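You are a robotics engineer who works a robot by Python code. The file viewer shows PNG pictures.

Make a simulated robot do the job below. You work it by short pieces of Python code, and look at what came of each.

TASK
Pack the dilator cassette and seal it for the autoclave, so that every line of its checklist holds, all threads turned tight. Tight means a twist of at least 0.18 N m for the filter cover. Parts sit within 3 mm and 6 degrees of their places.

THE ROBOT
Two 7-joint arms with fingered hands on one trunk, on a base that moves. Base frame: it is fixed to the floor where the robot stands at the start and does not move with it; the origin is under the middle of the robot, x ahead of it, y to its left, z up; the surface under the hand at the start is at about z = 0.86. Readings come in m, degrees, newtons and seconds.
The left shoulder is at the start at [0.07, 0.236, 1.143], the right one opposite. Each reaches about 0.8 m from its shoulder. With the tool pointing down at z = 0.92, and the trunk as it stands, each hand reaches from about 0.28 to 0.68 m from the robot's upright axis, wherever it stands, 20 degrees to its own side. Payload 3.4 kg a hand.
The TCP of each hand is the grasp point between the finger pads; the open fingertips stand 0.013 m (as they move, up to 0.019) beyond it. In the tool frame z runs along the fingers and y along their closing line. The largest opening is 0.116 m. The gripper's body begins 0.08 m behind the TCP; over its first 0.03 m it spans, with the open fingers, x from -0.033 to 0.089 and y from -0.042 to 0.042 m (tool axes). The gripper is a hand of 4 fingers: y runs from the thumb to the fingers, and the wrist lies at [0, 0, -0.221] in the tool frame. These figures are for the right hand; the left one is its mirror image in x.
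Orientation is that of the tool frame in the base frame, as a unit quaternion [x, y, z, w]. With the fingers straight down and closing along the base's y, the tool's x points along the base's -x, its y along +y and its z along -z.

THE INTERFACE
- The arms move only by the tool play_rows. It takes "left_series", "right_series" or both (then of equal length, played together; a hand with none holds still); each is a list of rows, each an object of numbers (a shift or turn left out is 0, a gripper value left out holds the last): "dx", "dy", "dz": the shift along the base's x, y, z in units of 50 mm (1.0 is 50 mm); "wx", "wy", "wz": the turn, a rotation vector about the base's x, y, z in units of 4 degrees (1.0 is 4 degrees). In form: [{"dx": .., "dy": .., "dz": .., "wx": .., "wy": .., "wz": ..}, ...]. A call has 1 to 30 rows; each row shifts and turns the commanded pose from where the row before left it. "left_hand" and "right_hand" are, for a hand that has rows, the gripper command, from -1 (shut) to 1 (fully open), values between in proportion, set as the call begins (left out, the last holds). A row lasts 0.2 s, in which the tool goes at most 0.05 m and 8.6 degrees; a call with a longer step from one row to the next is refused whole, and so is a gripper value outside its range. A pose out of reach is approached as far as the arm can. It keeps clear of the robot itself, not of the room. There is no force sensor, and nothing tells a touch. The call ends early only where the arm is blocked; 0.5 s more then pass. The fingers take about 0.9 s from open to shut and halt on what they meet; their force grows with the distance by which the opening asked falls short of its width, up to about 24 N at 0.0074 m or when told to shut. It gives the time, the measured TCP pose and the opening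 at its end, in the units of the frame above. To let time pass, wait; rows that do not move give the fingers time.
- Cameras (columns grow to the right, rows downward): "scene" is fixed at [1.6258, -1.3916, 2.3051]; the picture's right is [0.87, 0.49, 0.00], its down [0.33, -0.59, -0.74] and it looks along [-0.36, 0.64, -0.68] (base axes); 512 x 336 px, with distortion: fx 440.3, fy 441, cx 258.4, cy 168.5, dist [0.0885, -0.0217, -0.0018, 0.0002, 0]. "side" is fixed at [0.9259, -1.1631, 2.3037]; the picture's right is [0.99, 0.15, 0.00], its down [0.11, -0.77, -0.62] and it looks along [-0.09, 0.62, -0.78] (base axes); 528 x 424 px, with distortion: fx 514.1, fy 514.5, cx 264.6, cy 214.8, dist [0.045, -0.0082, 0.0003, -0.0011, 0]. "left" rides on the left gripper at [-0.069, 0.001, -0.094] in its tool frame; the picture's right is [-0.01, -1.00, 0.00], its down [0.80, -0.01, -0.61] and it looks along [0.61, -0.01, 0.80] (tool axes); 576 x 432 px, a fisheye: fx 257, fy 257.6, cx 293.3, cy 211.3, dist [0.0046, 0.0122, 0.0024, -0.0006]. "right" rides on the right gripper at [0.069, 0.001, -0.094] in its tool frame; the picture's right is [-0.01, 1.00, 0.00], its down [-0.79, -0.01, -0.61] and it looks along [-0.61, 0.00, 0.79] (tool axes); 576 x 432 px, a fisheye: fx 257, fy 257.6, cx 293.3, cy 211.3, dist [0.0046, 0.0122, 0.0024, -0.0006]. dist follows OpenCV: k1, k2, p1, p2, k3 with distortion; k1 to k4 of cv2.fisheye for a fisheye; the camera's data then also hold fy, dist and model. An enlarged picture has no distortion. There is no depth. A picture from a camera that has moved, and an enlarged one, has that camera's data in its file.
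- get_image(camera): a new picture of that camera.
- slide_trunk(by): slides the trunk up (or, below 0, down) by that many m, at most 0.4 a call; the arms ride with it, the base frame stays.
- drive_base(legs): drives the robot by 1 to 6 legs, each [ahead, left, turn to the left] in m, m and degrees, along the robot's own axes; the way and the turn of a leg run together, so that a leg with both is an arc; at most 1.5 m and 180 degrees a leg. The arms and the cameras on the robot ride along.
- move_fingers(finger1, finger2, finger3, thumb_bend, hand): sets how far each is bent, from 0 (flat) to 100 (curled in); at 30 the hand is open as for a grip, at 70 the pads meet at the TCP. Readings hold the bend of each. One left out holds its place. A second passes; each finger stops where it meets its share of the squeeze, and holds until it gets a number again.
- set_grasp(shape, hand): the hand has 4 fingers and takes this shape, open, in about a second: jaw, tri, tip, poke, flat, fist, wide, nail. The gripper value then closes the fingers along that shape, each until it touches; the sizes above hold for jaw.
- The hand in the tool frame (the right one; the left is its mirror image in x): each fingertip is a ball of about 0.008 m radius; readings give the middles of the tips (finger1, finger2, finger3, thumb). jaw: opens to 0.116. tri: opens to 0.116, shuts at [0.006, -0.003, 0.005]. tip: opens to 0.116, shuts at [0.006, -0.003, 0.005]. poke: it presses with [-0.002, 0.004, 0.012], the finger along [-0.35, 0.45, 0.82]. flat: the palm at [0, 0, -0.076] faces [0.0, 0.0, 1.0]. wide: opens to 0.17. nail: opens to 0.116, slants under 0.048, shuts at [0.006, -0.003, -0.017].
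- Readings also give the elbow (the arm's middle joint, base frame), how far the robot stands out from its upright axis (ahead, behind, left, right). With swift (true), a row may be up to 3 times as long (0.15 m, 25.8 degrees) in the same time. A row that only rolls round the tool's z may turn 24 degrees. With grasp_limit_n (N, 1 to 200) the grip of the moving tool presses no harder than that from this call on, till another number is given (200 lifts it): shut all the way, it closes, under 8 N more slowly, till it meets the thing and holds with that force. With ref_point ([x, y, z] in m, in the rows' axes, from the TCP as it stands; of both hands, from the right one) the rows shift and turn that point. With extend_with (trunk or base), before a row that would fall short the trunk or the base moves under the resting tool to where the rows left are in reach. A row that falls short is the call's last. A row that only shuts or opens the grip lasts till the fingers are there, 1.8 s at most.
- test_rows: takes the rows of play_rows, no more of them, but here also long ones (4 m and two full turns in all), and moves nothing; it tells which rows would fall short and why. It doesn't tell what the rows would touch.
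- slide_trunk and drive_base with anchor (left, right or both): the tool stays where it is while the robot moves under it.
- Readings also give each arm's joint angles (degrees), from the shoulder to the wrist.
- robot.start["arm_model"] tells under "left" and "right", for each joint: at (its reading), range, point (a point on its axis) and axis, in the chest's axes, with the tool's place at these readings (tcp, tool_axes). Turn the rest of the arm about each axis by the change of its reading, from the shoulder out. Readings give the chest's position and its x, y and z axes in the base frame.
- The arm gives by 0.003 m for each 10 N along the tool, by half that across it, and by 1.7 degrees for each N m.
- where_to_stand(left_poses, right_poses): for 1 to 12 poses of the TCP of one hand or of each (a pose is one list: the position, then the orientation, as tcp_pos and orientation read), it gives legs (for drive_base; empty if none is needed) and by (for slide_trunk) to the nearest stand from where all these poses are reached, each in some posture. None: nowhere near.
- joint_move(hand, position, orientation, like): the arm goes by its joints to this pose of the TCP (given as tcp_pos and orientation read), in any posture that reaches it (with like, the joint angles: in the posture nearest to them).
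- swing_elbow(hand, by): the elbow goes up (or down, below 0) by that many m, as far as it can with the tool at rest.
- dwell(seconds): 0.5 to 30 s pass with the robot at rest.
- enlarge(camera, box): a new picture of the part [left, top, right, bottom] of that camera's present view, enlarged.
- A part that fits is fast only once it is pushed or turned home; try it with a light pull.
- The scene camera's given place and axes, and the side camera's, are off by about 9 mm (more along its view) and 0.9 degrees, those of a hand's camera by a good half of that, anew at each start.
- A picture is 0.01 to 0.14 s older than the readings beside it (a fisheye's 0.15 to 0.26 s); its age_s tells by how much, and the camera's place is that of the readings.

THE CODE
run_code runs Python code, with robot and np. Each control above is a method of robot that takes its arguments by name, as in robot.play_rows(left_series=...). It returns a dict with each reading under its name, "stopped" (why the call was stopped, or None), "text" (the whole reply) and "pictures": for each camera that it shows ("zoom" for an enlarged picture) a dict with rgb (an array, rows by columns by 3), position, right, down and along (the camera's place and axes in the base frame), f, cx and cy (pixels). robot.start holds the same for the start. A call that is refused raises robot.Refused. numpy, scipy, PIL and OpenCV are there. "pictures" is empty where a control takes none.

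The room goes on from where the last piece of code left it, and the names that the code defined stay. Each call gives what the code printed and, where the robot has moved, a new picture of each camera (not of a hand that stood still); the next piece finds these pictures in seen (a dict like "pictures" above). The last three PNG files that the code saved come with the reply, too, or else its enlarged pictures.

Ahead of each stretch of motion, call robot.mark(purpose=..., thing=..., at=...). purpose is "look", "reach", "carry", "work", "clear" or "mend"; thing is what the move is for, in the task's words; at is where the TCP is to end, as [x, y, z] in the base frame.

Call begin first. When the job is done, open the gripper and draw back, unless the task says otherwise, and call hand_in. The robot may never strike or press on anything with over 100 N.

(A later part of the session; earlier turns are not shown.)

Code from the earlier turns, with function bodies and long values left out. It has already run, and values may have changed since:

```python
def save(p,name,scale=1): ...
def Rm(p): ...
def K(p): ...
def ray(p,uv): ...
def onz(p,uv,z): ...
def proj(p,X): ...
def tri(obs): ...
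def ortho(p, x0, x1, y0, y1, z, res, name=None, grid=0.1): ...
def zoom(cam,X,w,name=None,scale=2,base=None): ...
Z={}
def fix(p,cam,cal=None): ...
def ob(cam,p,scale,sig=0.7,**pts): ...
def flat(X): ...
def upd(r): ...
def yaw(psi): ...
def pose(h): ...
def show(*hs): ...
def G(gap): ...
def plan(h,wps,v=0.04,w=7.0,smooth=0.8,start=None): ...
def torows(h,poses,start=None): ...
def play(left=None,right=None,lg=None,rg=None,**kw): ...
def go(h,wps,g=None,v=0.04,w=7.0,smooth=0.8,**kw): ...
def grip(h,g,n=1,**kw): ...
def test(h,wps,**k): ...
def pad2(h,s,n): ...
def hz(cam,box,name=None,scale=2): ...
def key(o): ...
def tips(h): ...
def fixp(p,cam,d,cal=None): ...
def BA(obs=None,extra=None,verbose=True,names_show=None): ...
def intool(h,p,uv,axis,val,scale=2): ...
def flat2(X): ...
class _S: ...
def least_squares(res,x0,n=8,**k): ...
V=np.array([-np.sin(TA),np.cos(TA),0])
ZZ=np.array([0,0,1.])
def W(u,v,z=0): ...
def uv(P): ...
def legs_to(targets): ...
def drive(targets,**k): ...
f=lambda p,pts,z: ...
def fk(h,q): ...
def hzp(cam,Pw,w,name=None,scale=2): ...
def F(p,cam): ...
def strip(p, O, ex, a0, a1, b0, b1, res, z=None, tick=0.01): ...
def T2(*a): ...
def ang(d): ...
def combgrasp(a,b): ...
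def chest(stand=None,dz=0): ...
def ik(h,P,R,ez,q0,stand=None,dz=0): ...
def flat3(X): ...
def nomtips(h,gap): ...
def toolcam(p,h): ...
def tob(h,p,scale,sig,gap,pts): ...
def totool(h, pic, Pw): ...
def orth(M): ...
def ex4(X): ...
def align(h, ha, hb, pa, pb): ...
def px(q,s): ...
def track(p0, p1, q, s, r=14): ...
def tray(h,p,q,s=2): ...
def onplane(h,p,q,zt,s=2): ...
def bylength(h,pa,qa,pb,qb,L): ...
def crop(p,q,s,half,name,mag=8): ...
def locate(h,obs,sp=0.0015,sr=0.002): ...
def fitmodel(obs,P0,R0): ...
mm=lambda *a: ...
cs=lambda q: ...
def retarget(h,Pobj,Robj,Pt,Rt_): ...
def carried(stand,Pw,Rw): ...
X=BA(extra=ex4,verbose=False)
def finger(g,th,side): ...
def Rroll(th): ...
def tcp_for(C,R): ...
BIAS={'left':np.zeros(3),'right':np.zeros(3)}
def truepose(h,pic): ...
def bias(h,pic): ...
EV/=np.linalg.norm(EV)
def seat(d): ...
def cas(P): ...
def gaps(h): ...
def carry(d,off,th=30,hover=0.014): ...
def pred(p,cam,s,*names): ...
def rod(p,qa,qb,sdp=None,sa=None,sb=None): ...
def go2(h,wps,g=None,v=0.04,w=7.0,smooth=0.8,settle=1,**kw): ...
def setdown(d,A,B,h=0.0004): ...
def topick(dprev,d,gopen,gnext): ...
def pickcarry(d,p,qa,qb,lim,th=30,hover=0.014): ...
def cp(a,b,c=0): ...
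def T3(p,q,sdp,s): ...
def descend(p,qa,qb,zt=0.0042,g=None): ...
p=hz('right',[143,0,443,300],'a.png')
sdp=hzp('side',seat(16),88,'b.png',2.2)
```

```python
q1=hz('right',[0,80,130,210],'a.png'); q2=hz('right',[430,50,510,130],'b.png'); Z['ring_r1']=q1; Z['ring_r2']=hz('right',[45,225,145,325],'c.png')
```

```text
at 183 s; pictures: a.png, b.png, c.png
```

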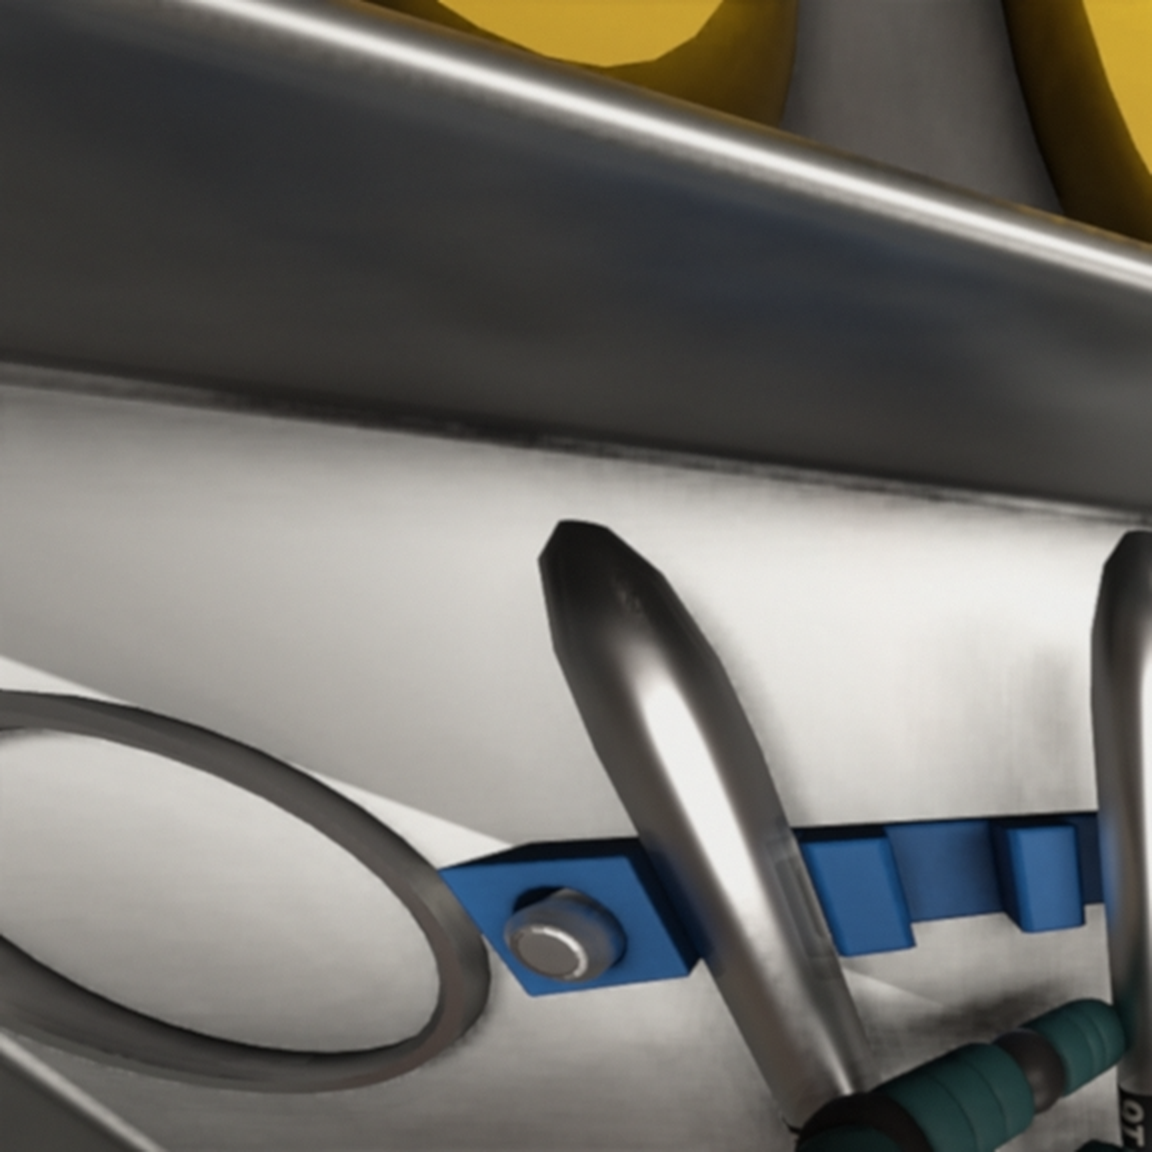

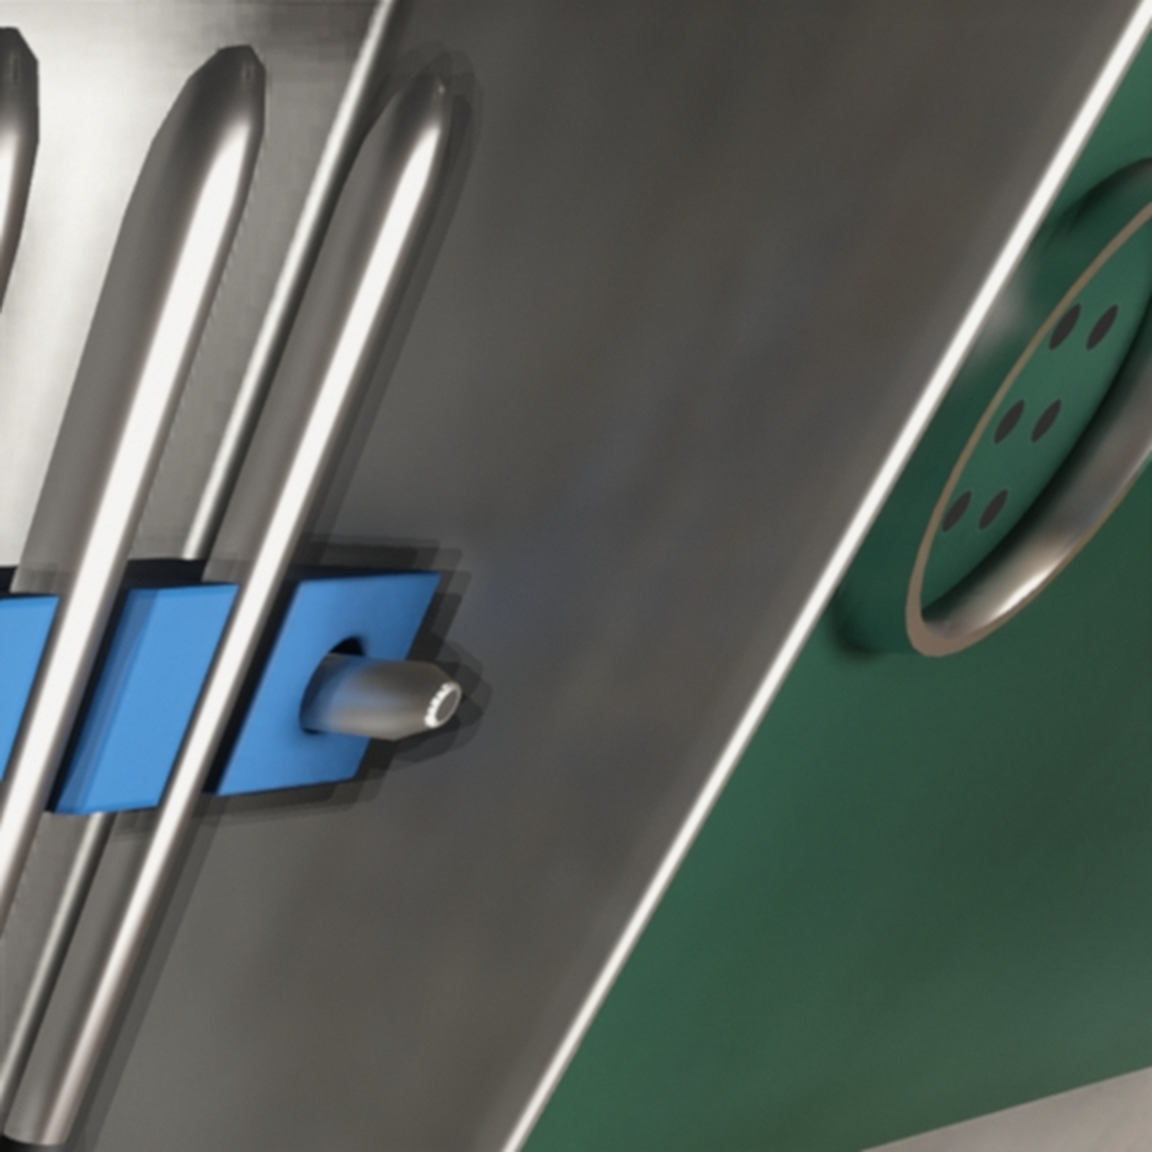

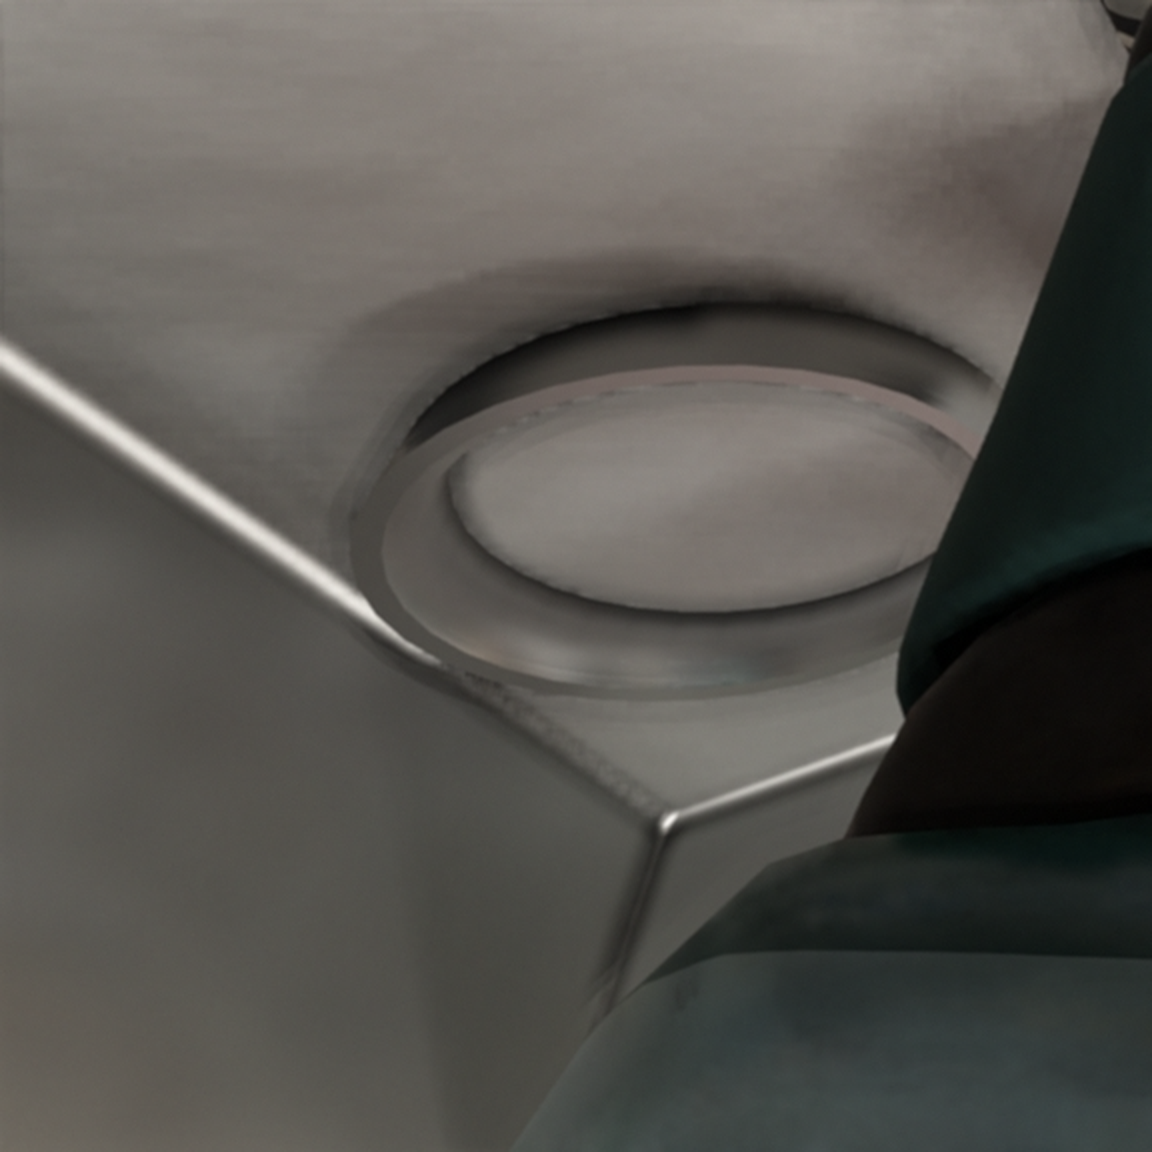

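```python
locate('right',[(q1,(547,950),2,X['p2b']),(q2,(444,704),2,X['p2a'])]); bias('right',p)
A,B=rod(p,(582,1074),(560,92),sdp,(271,369),(929,507))
rod(p,(648,990),(706,163),sdp,(238,484),(899,625))
```

```text
located [ 0.   -0.    0.06] [0.7 0.5 1.6] res px [-0.   0.1  0.  -0.1]
true-cmd (u,v,z) mm [1.4 2.5 1.2] rot [0.31 0.15 0.09]
hand only [-88.9  27.1  13.2] [90.1 28.1 12.4] tool [-1.2 -0.2  4.7]
with side [-88.5  25.9  11.4] [90.6 27.1 10.3] [ 0.5 -3.8  0.1  0.2 -0.5 -3.8  0.7 -0.2  0.1  0.6]
hand only [-89.7  -4.   -5.5] [89.3 -2.8 -6.4] tool [-2.  20.1 34.7]
with side [-89.6  -4.   -5.6] [89.2 -2.  -5.2] [-0.1 -0.1 -0.1 -0.6 -1.2 -0.3 -0.7  0.2 -0.5 -0.2]
at 183 s; pictures: none, as the robot has not moved
```

```python
A=A+EV*0.0005+ZZ*0.0007; B=B+EV*0.0005+ZZ*0.0007
robot.mark(purpose='carry',thing='dilator 16',at=[float(x) for x in seat(16)])
T=setdown(16,A,B,0.0052); gaps('right')
p=hz('right',[143,0,443,300],'a.png'); sdp=hzp('side',seat(16),88,'b.png',2.2)
```

```text
correction [ -1.   -0.3 -15.1] -0.38
  right at [ 0.9494 -0.0062  0.8923] err mm [ 1.7  1.8 -0.1] deg [ 0.21 -0.16 -0.05] gap 0.0115
gaps 8.9 8.5 mid -0.0 -0.8 z [3.7 3.9 5.3 2.8] [67.0, 67.0, 66.0, 66.0]
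at 184 s; pictures: scene, right, side, a.png, b.png
```

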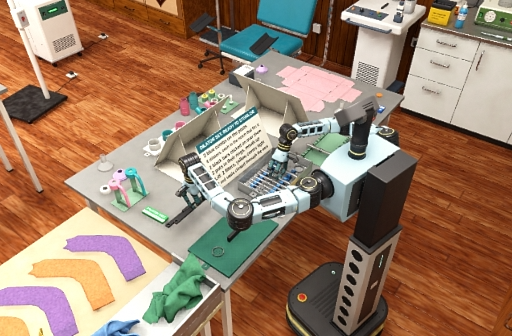

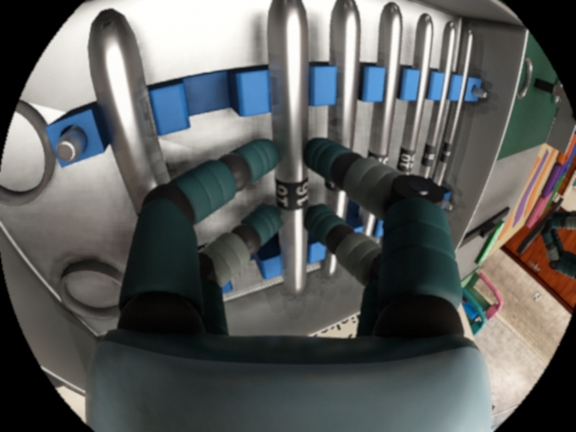

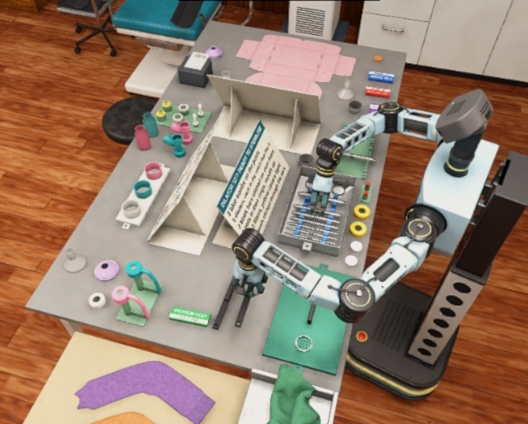

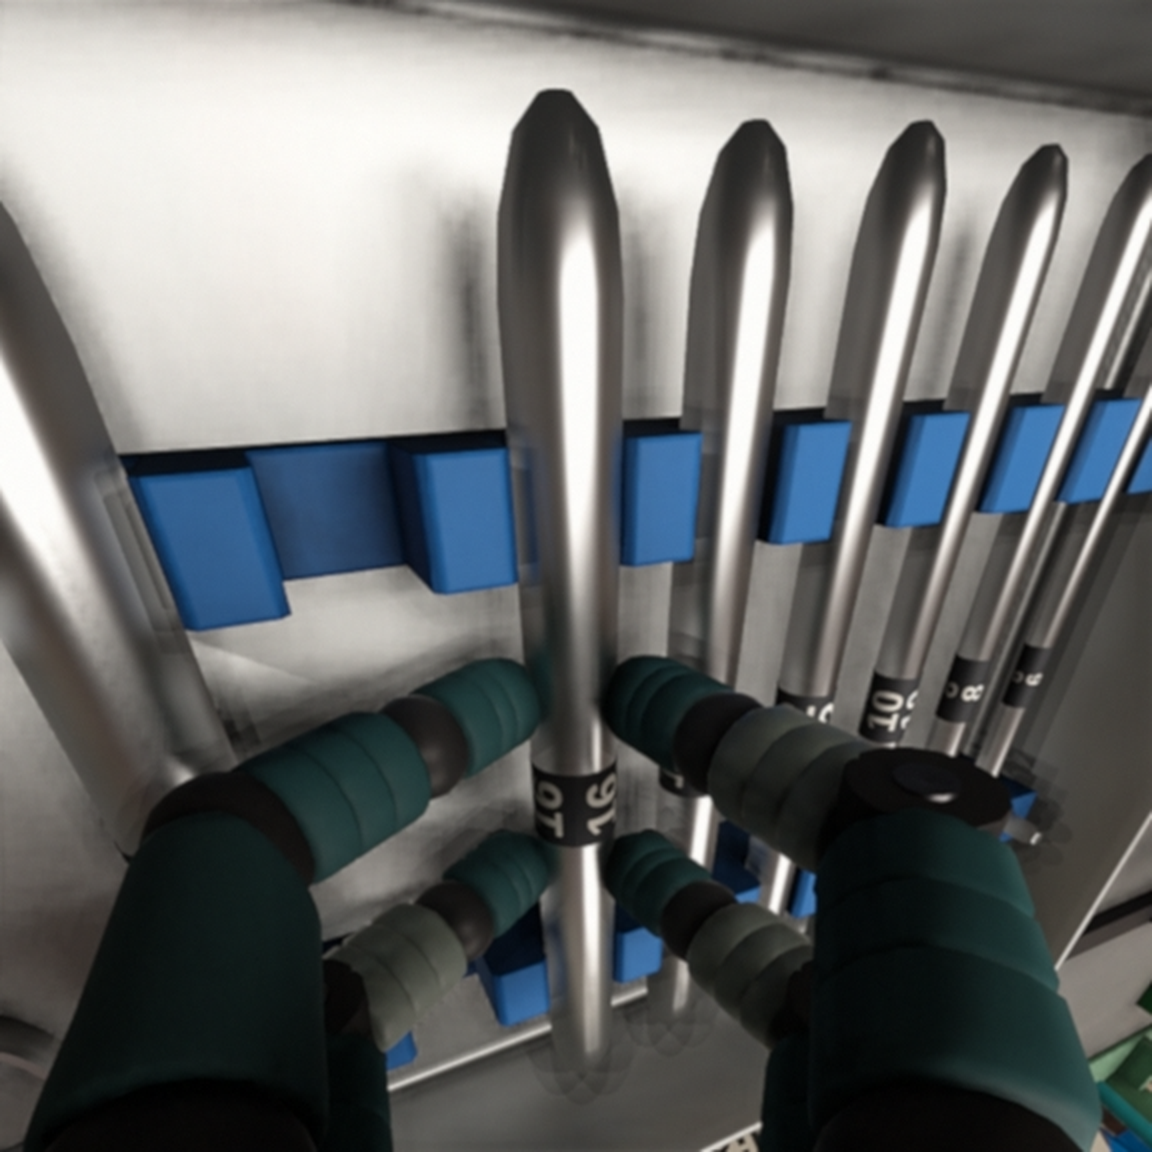

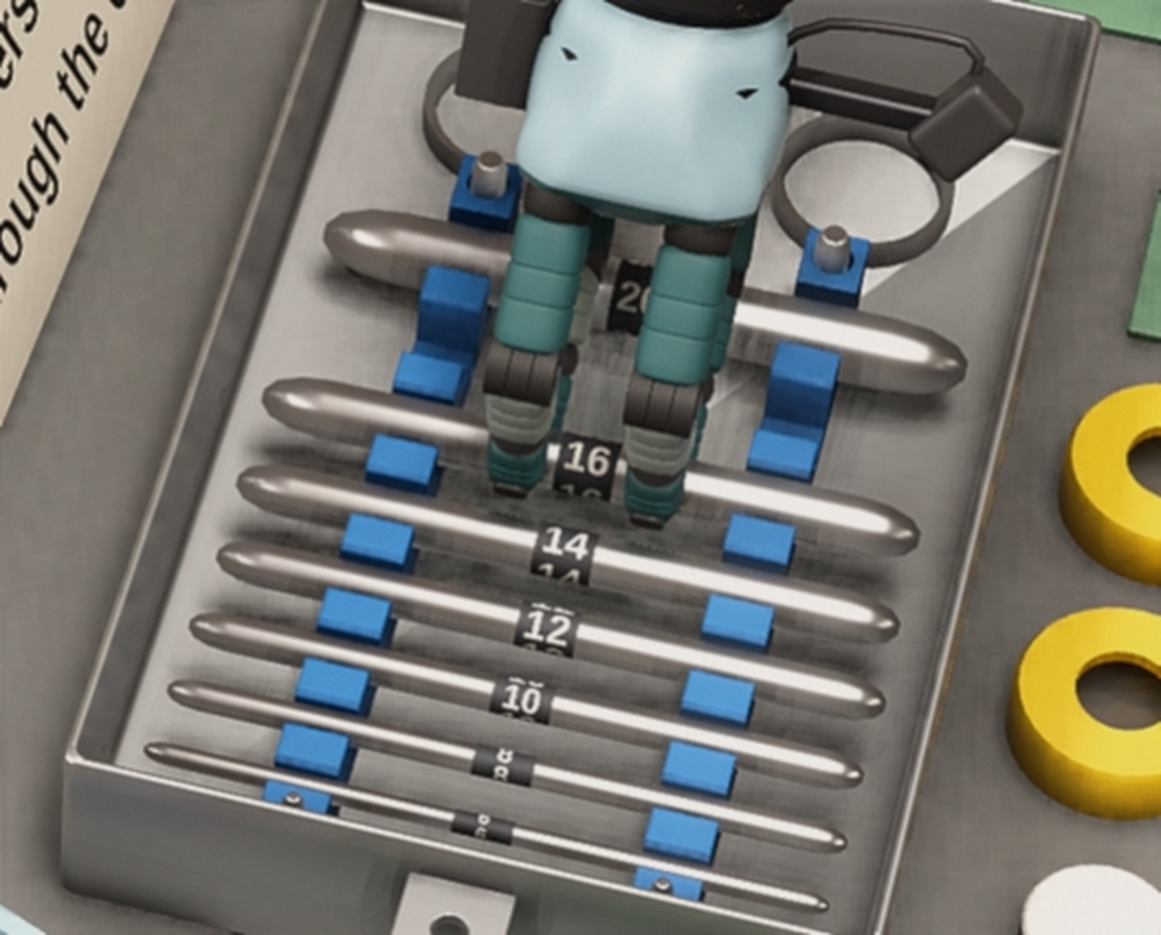

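```python
topick(16,18,0.0185,0.025)
p=hz('right',[143,0,443,300],'a.png'); sdp=hzp('side',seat(16),88,'b.png',2.2)
```

```text
right at [ 0.9505 -0.0067  0.8906] err mm [ 2.8  1.3 -1.8] deg [ 0.21 -0.05 -0.07] gap 0.0188
gaps 16.6 16.7 mid -0.4 -0.2 z [5.2 5.  4.7 3.2] [65.0, 65.0, 64.0, 62.0]
  right at [0.9653 0.0605 0.9526] err mm [ 1.6  1.7 -0.7] deg [-0.22 -0.12 -0.27] gap 0.0185
  right at [1.0627 0.2874 0.9036] err mm [3.6 0.7 0.6] deg [ 0.01  0.11 -0.11] gap 0.0254
gaps 24.6 24.4 mid -0.4 0.5 z [4.  5.3 4.3 5.1] [62.0, 61.0, 62.0, 61.0]
at 190 s; pictures: scene, right, side, a.png, b.png
```

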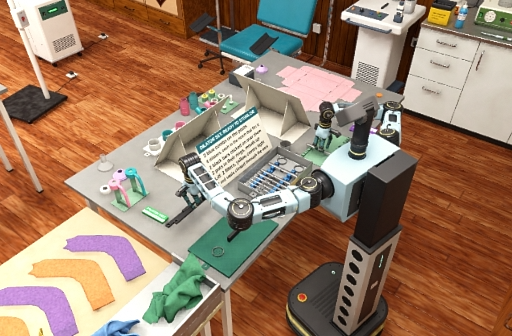

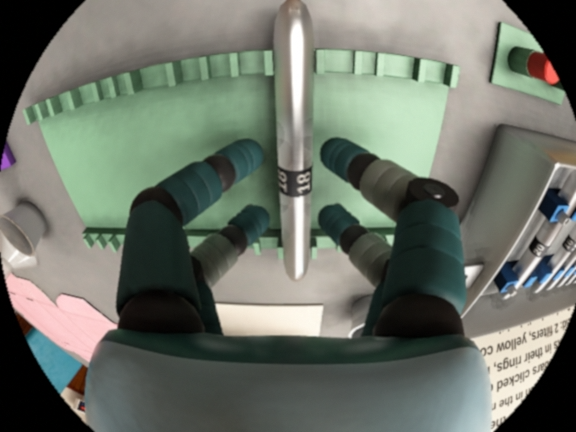

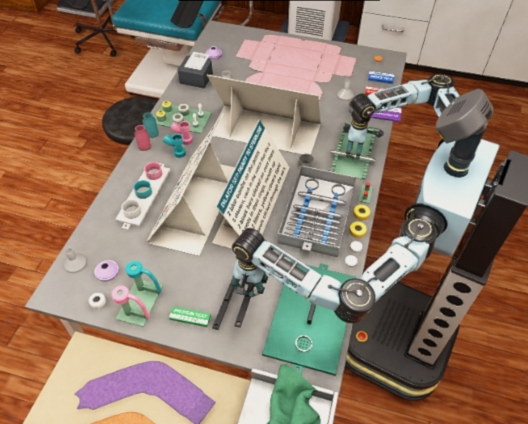

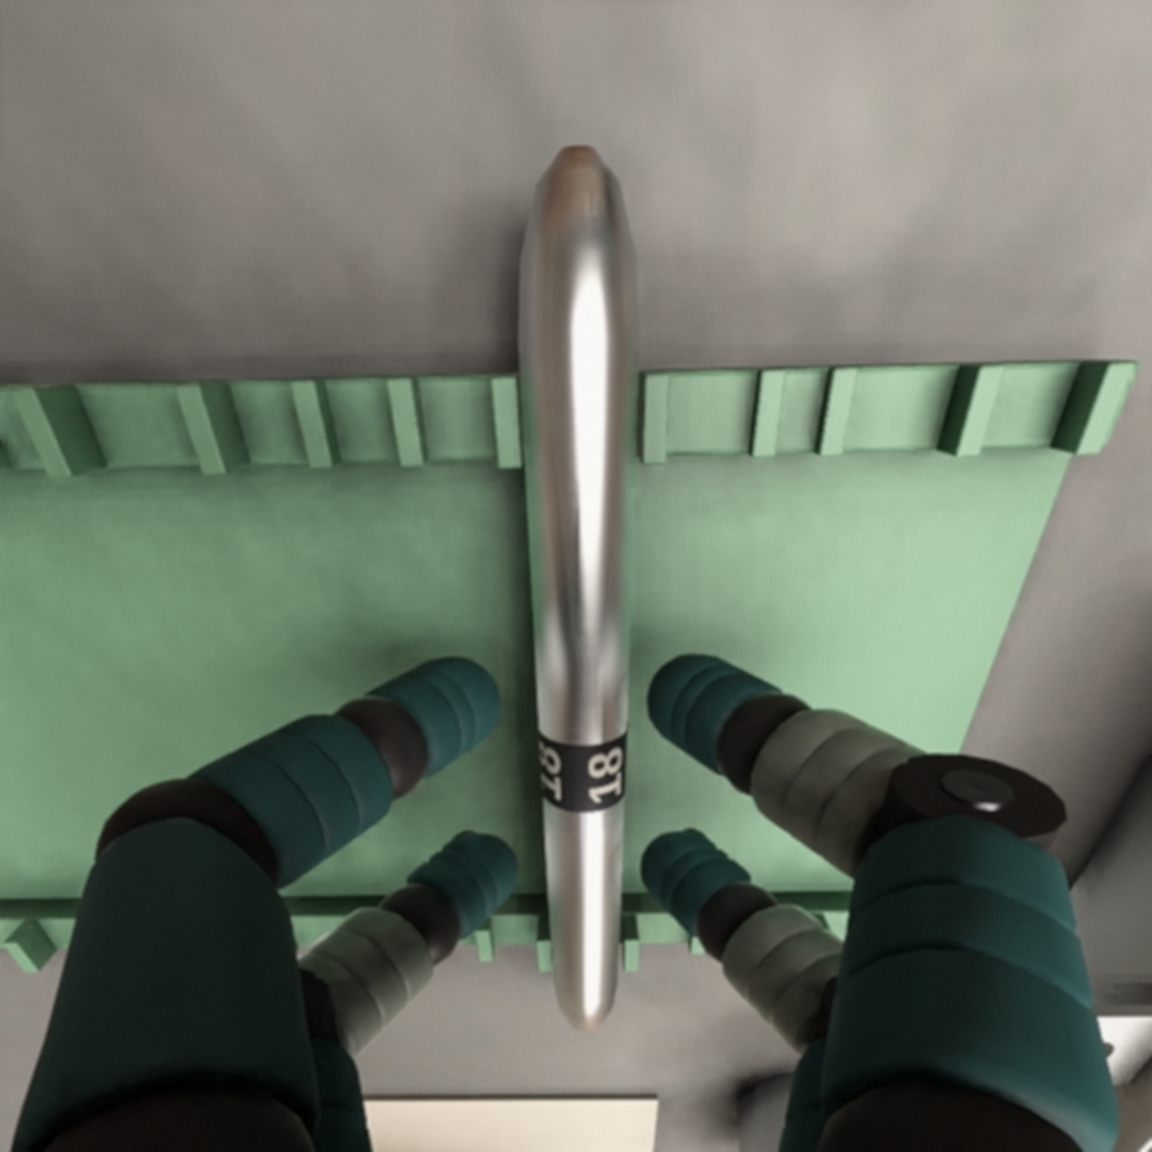

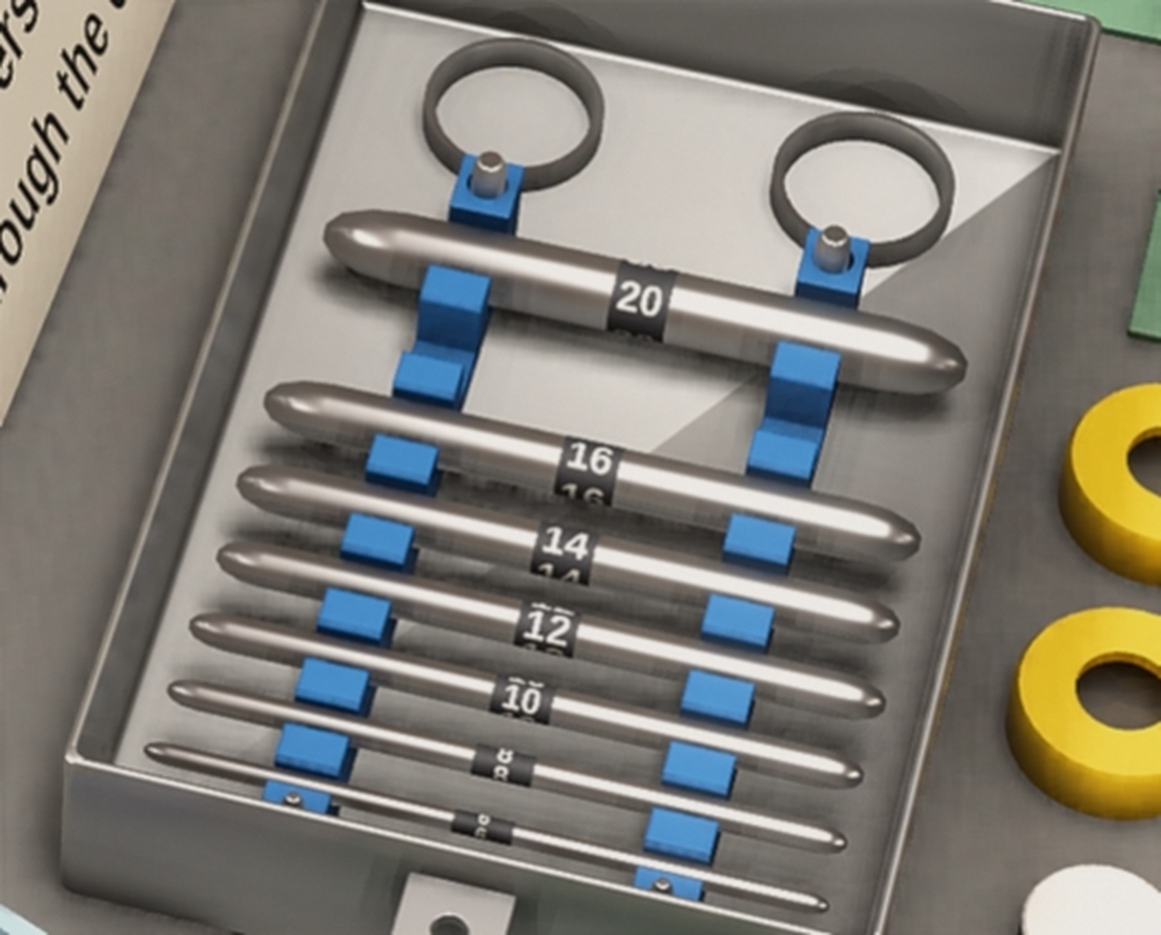

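```python
Z['rings_side']=sdp
descend(p,(586,1031),(579,147),zt=0.0058); gaps('right')
p=hz('right',[143,0,443,300],'a.png')
```

```text
rod in tool [-0.0921  0.0014  0.02  ] [0.0869 0.0014 0.02  ]
  right at [1.0587 0.2879 0.8898] err mm [2.4 2.  1. ] deg [-0.   -0.   -0.11] gap 0.0254
gaps 24.6 24.4 mid -0.4 0.5 z [4.  5.3 4.3 5.1] [62.0, 61.0, 62.0, 61.0]
at 191 s; pictures: scene, right, side, a.png
```

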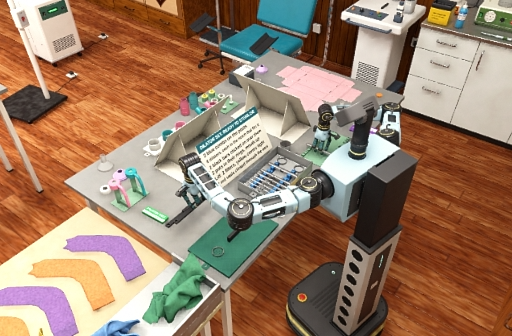

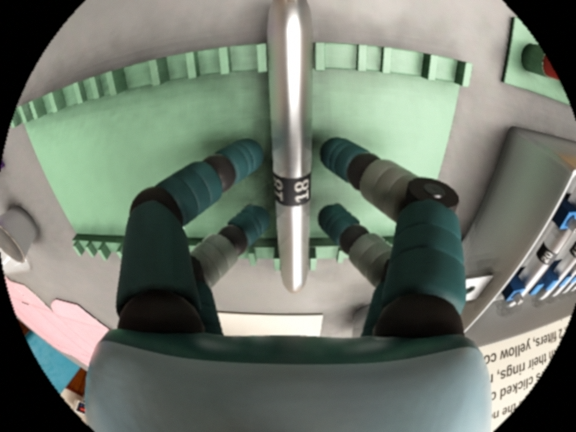

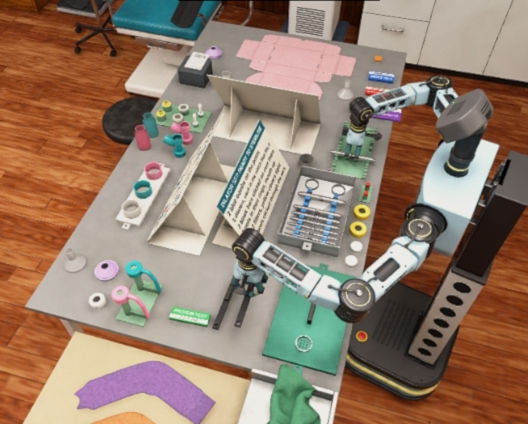

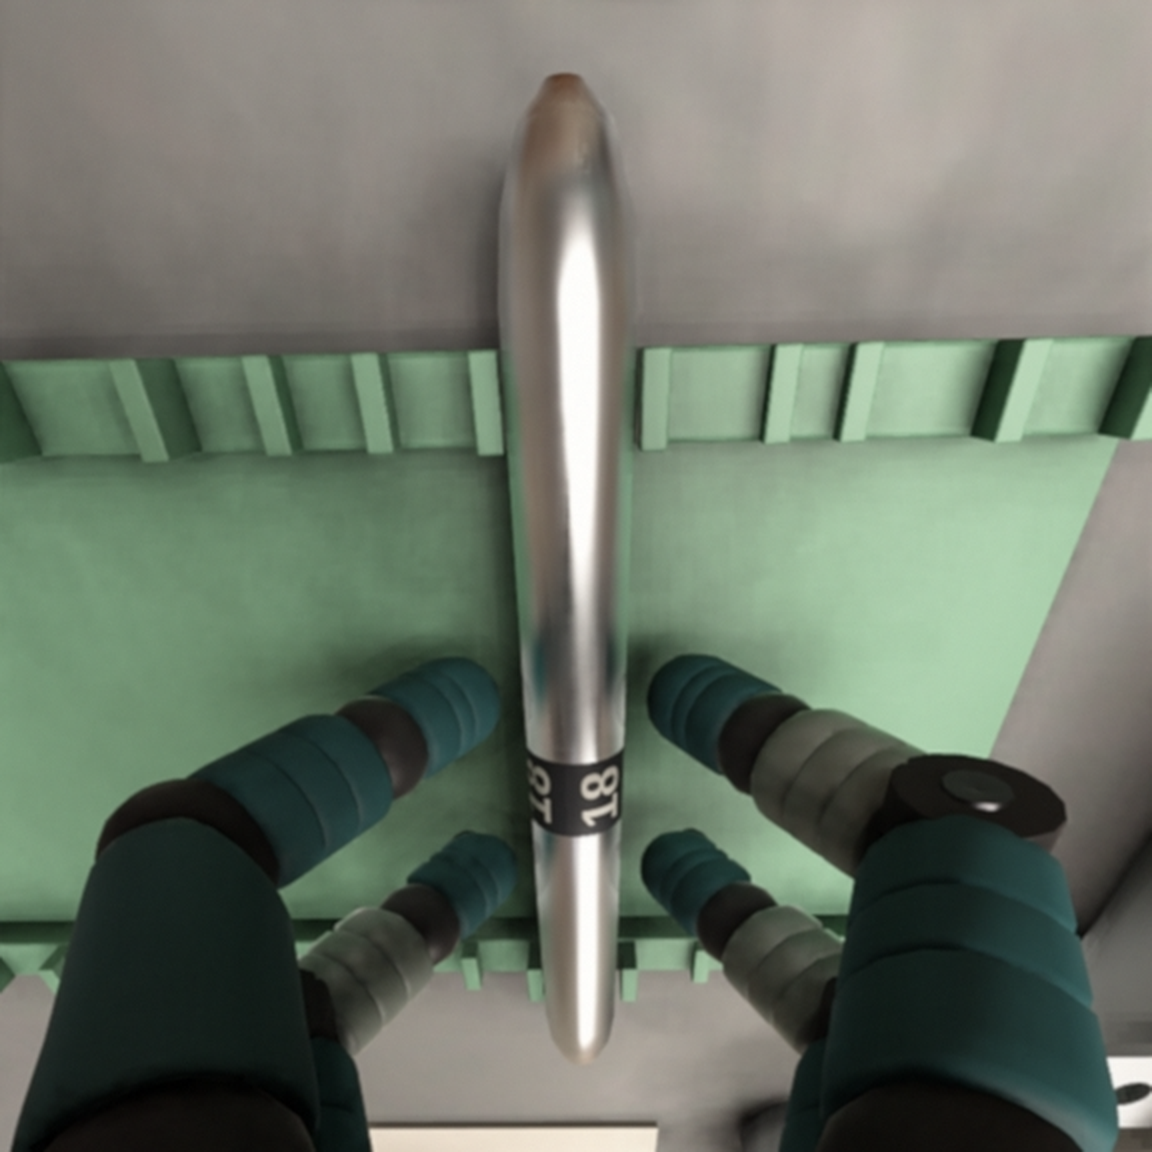

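```python
BIAS['right']=V*0.0012+ZZ*0.0005
ok=pickcarry(18,p,(581,1063),(564,74),14,th=0,hover=0.015)
p=hz('right',[143,0,443,300],'a.png'); sdp=hzp('side',seat(18),88,'b.png',2.2)
```

```text
rod in tool [ 0.6 -0.1  7. ]
  right at [1.0585 0.2879 0.8896] err mm [2.2 2.  0.8] deg [ 0.01  0.11 -0.11] gap 0.0146
gaps 12.8 11.9 mid 0.4 -0.2 z [4.1 4.3 4.  3.4] [66.0, 66.0, 66.0, 65.0]
every row is in reach
right fingertips at the last pose, as now bent (base frame): [[0.97, 0.007, 0.908], [0.933, 0.012, 0.908], [0.937, 0.04, 0.908], [0.974, 0.035, 0.908]]
  right at [0.9538 0.0237 0.9109] err mm [ 2.   1.3 -1.1] deg [ 0.01  0.11 -0.26] gap 0.0
gaps -6.2 -4.8 mid 0.0 -0.6 z [4.8 4.7 5.2 4.5] [71.0, 71.0, 71.0, 70.0]
at 195 s; pictures: scene, right, side, a.png, b.png
```

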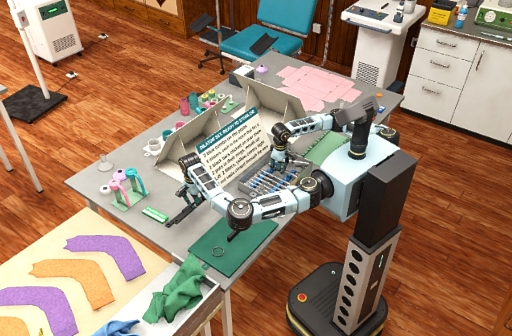

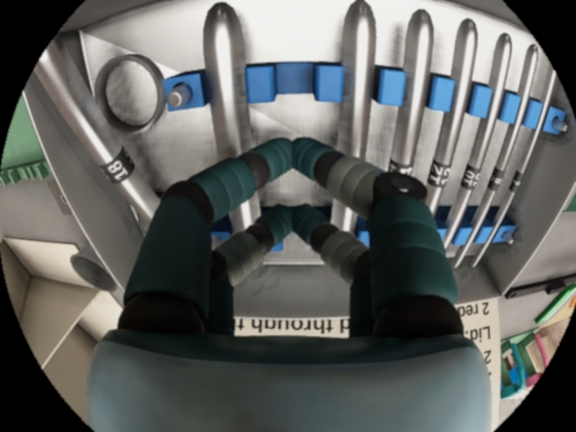

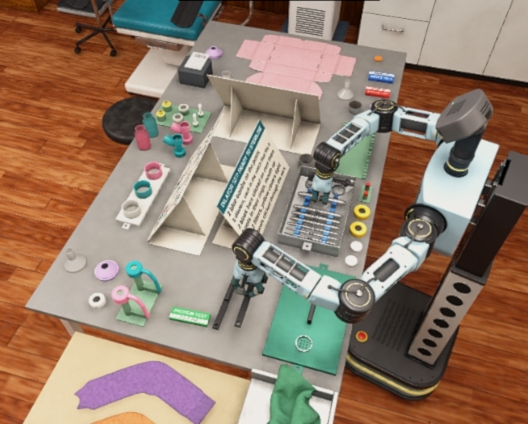

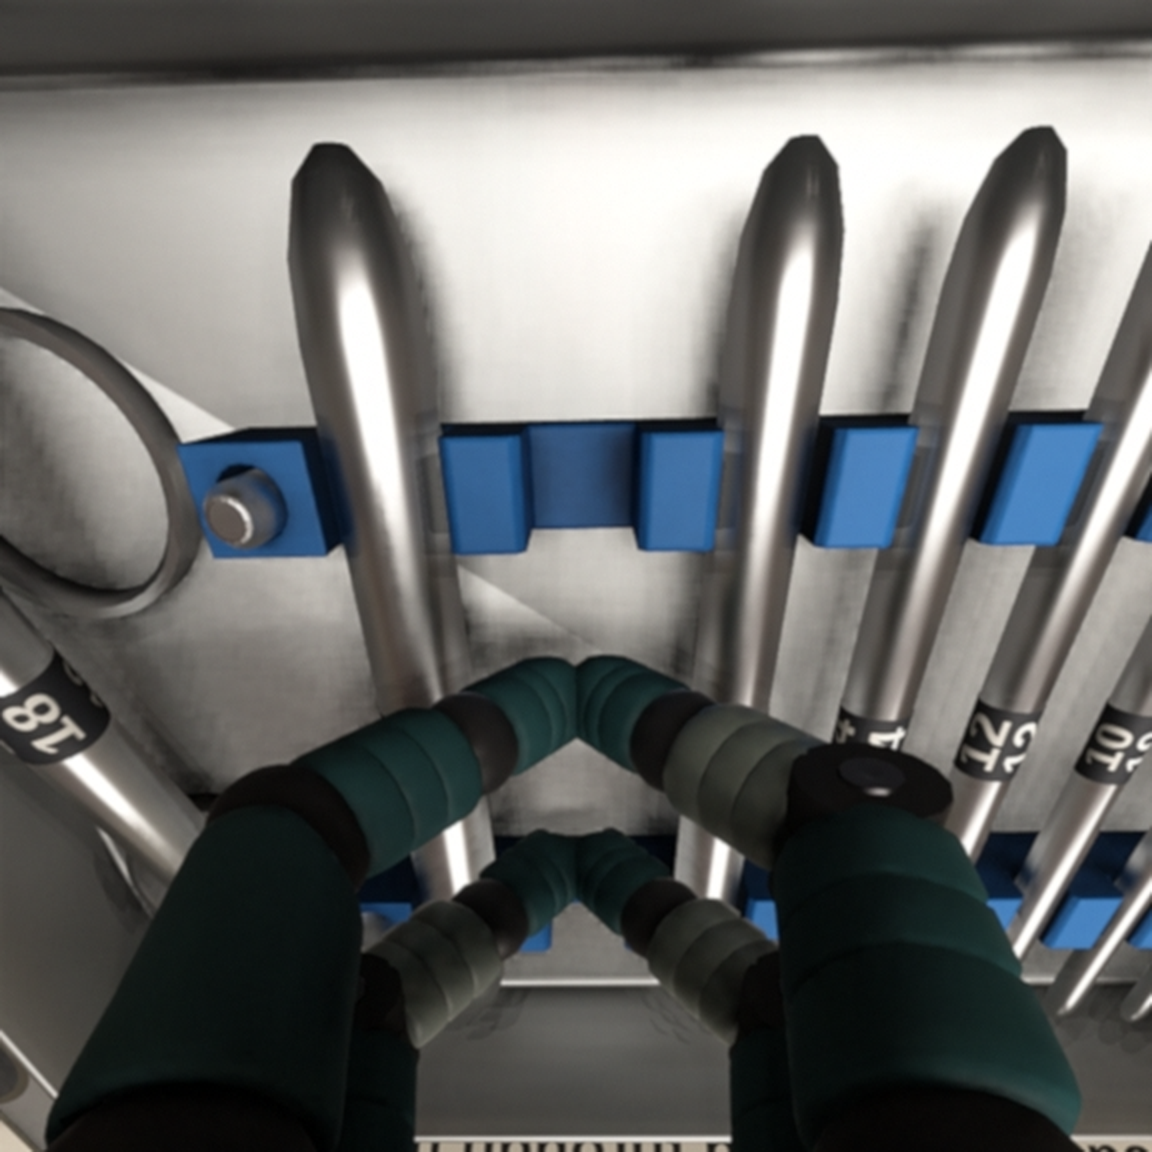

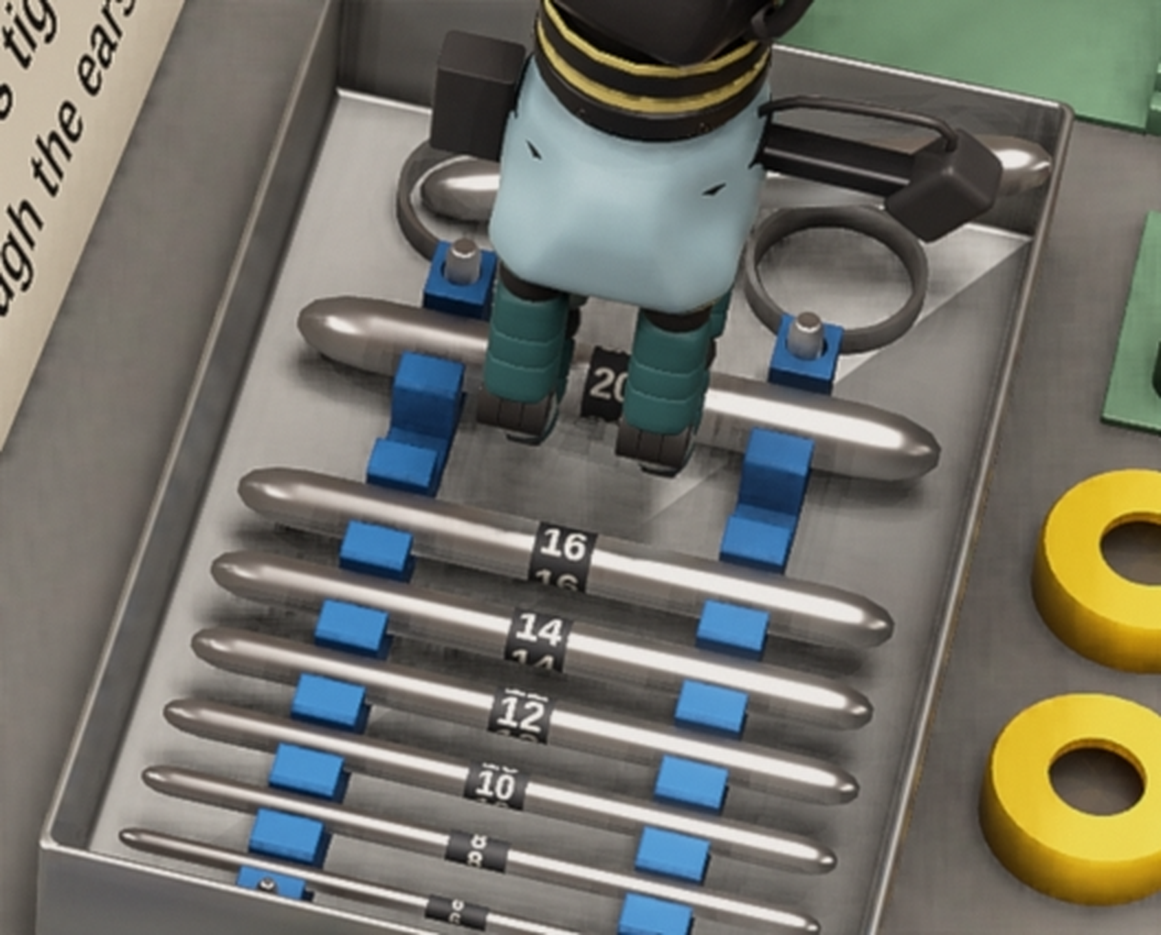

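```python
q1=hz('right',[0,20,180,260],'a.png'); q2=hzp('scene',W(0.95,0.26,0.88),70,'b.png',2.2); q3=hzp('side',W(0.95,0.26,0.88),70,'c.png',2.2)
```

```text
at 195 s; pictures: a.png, b.png, c.png
```

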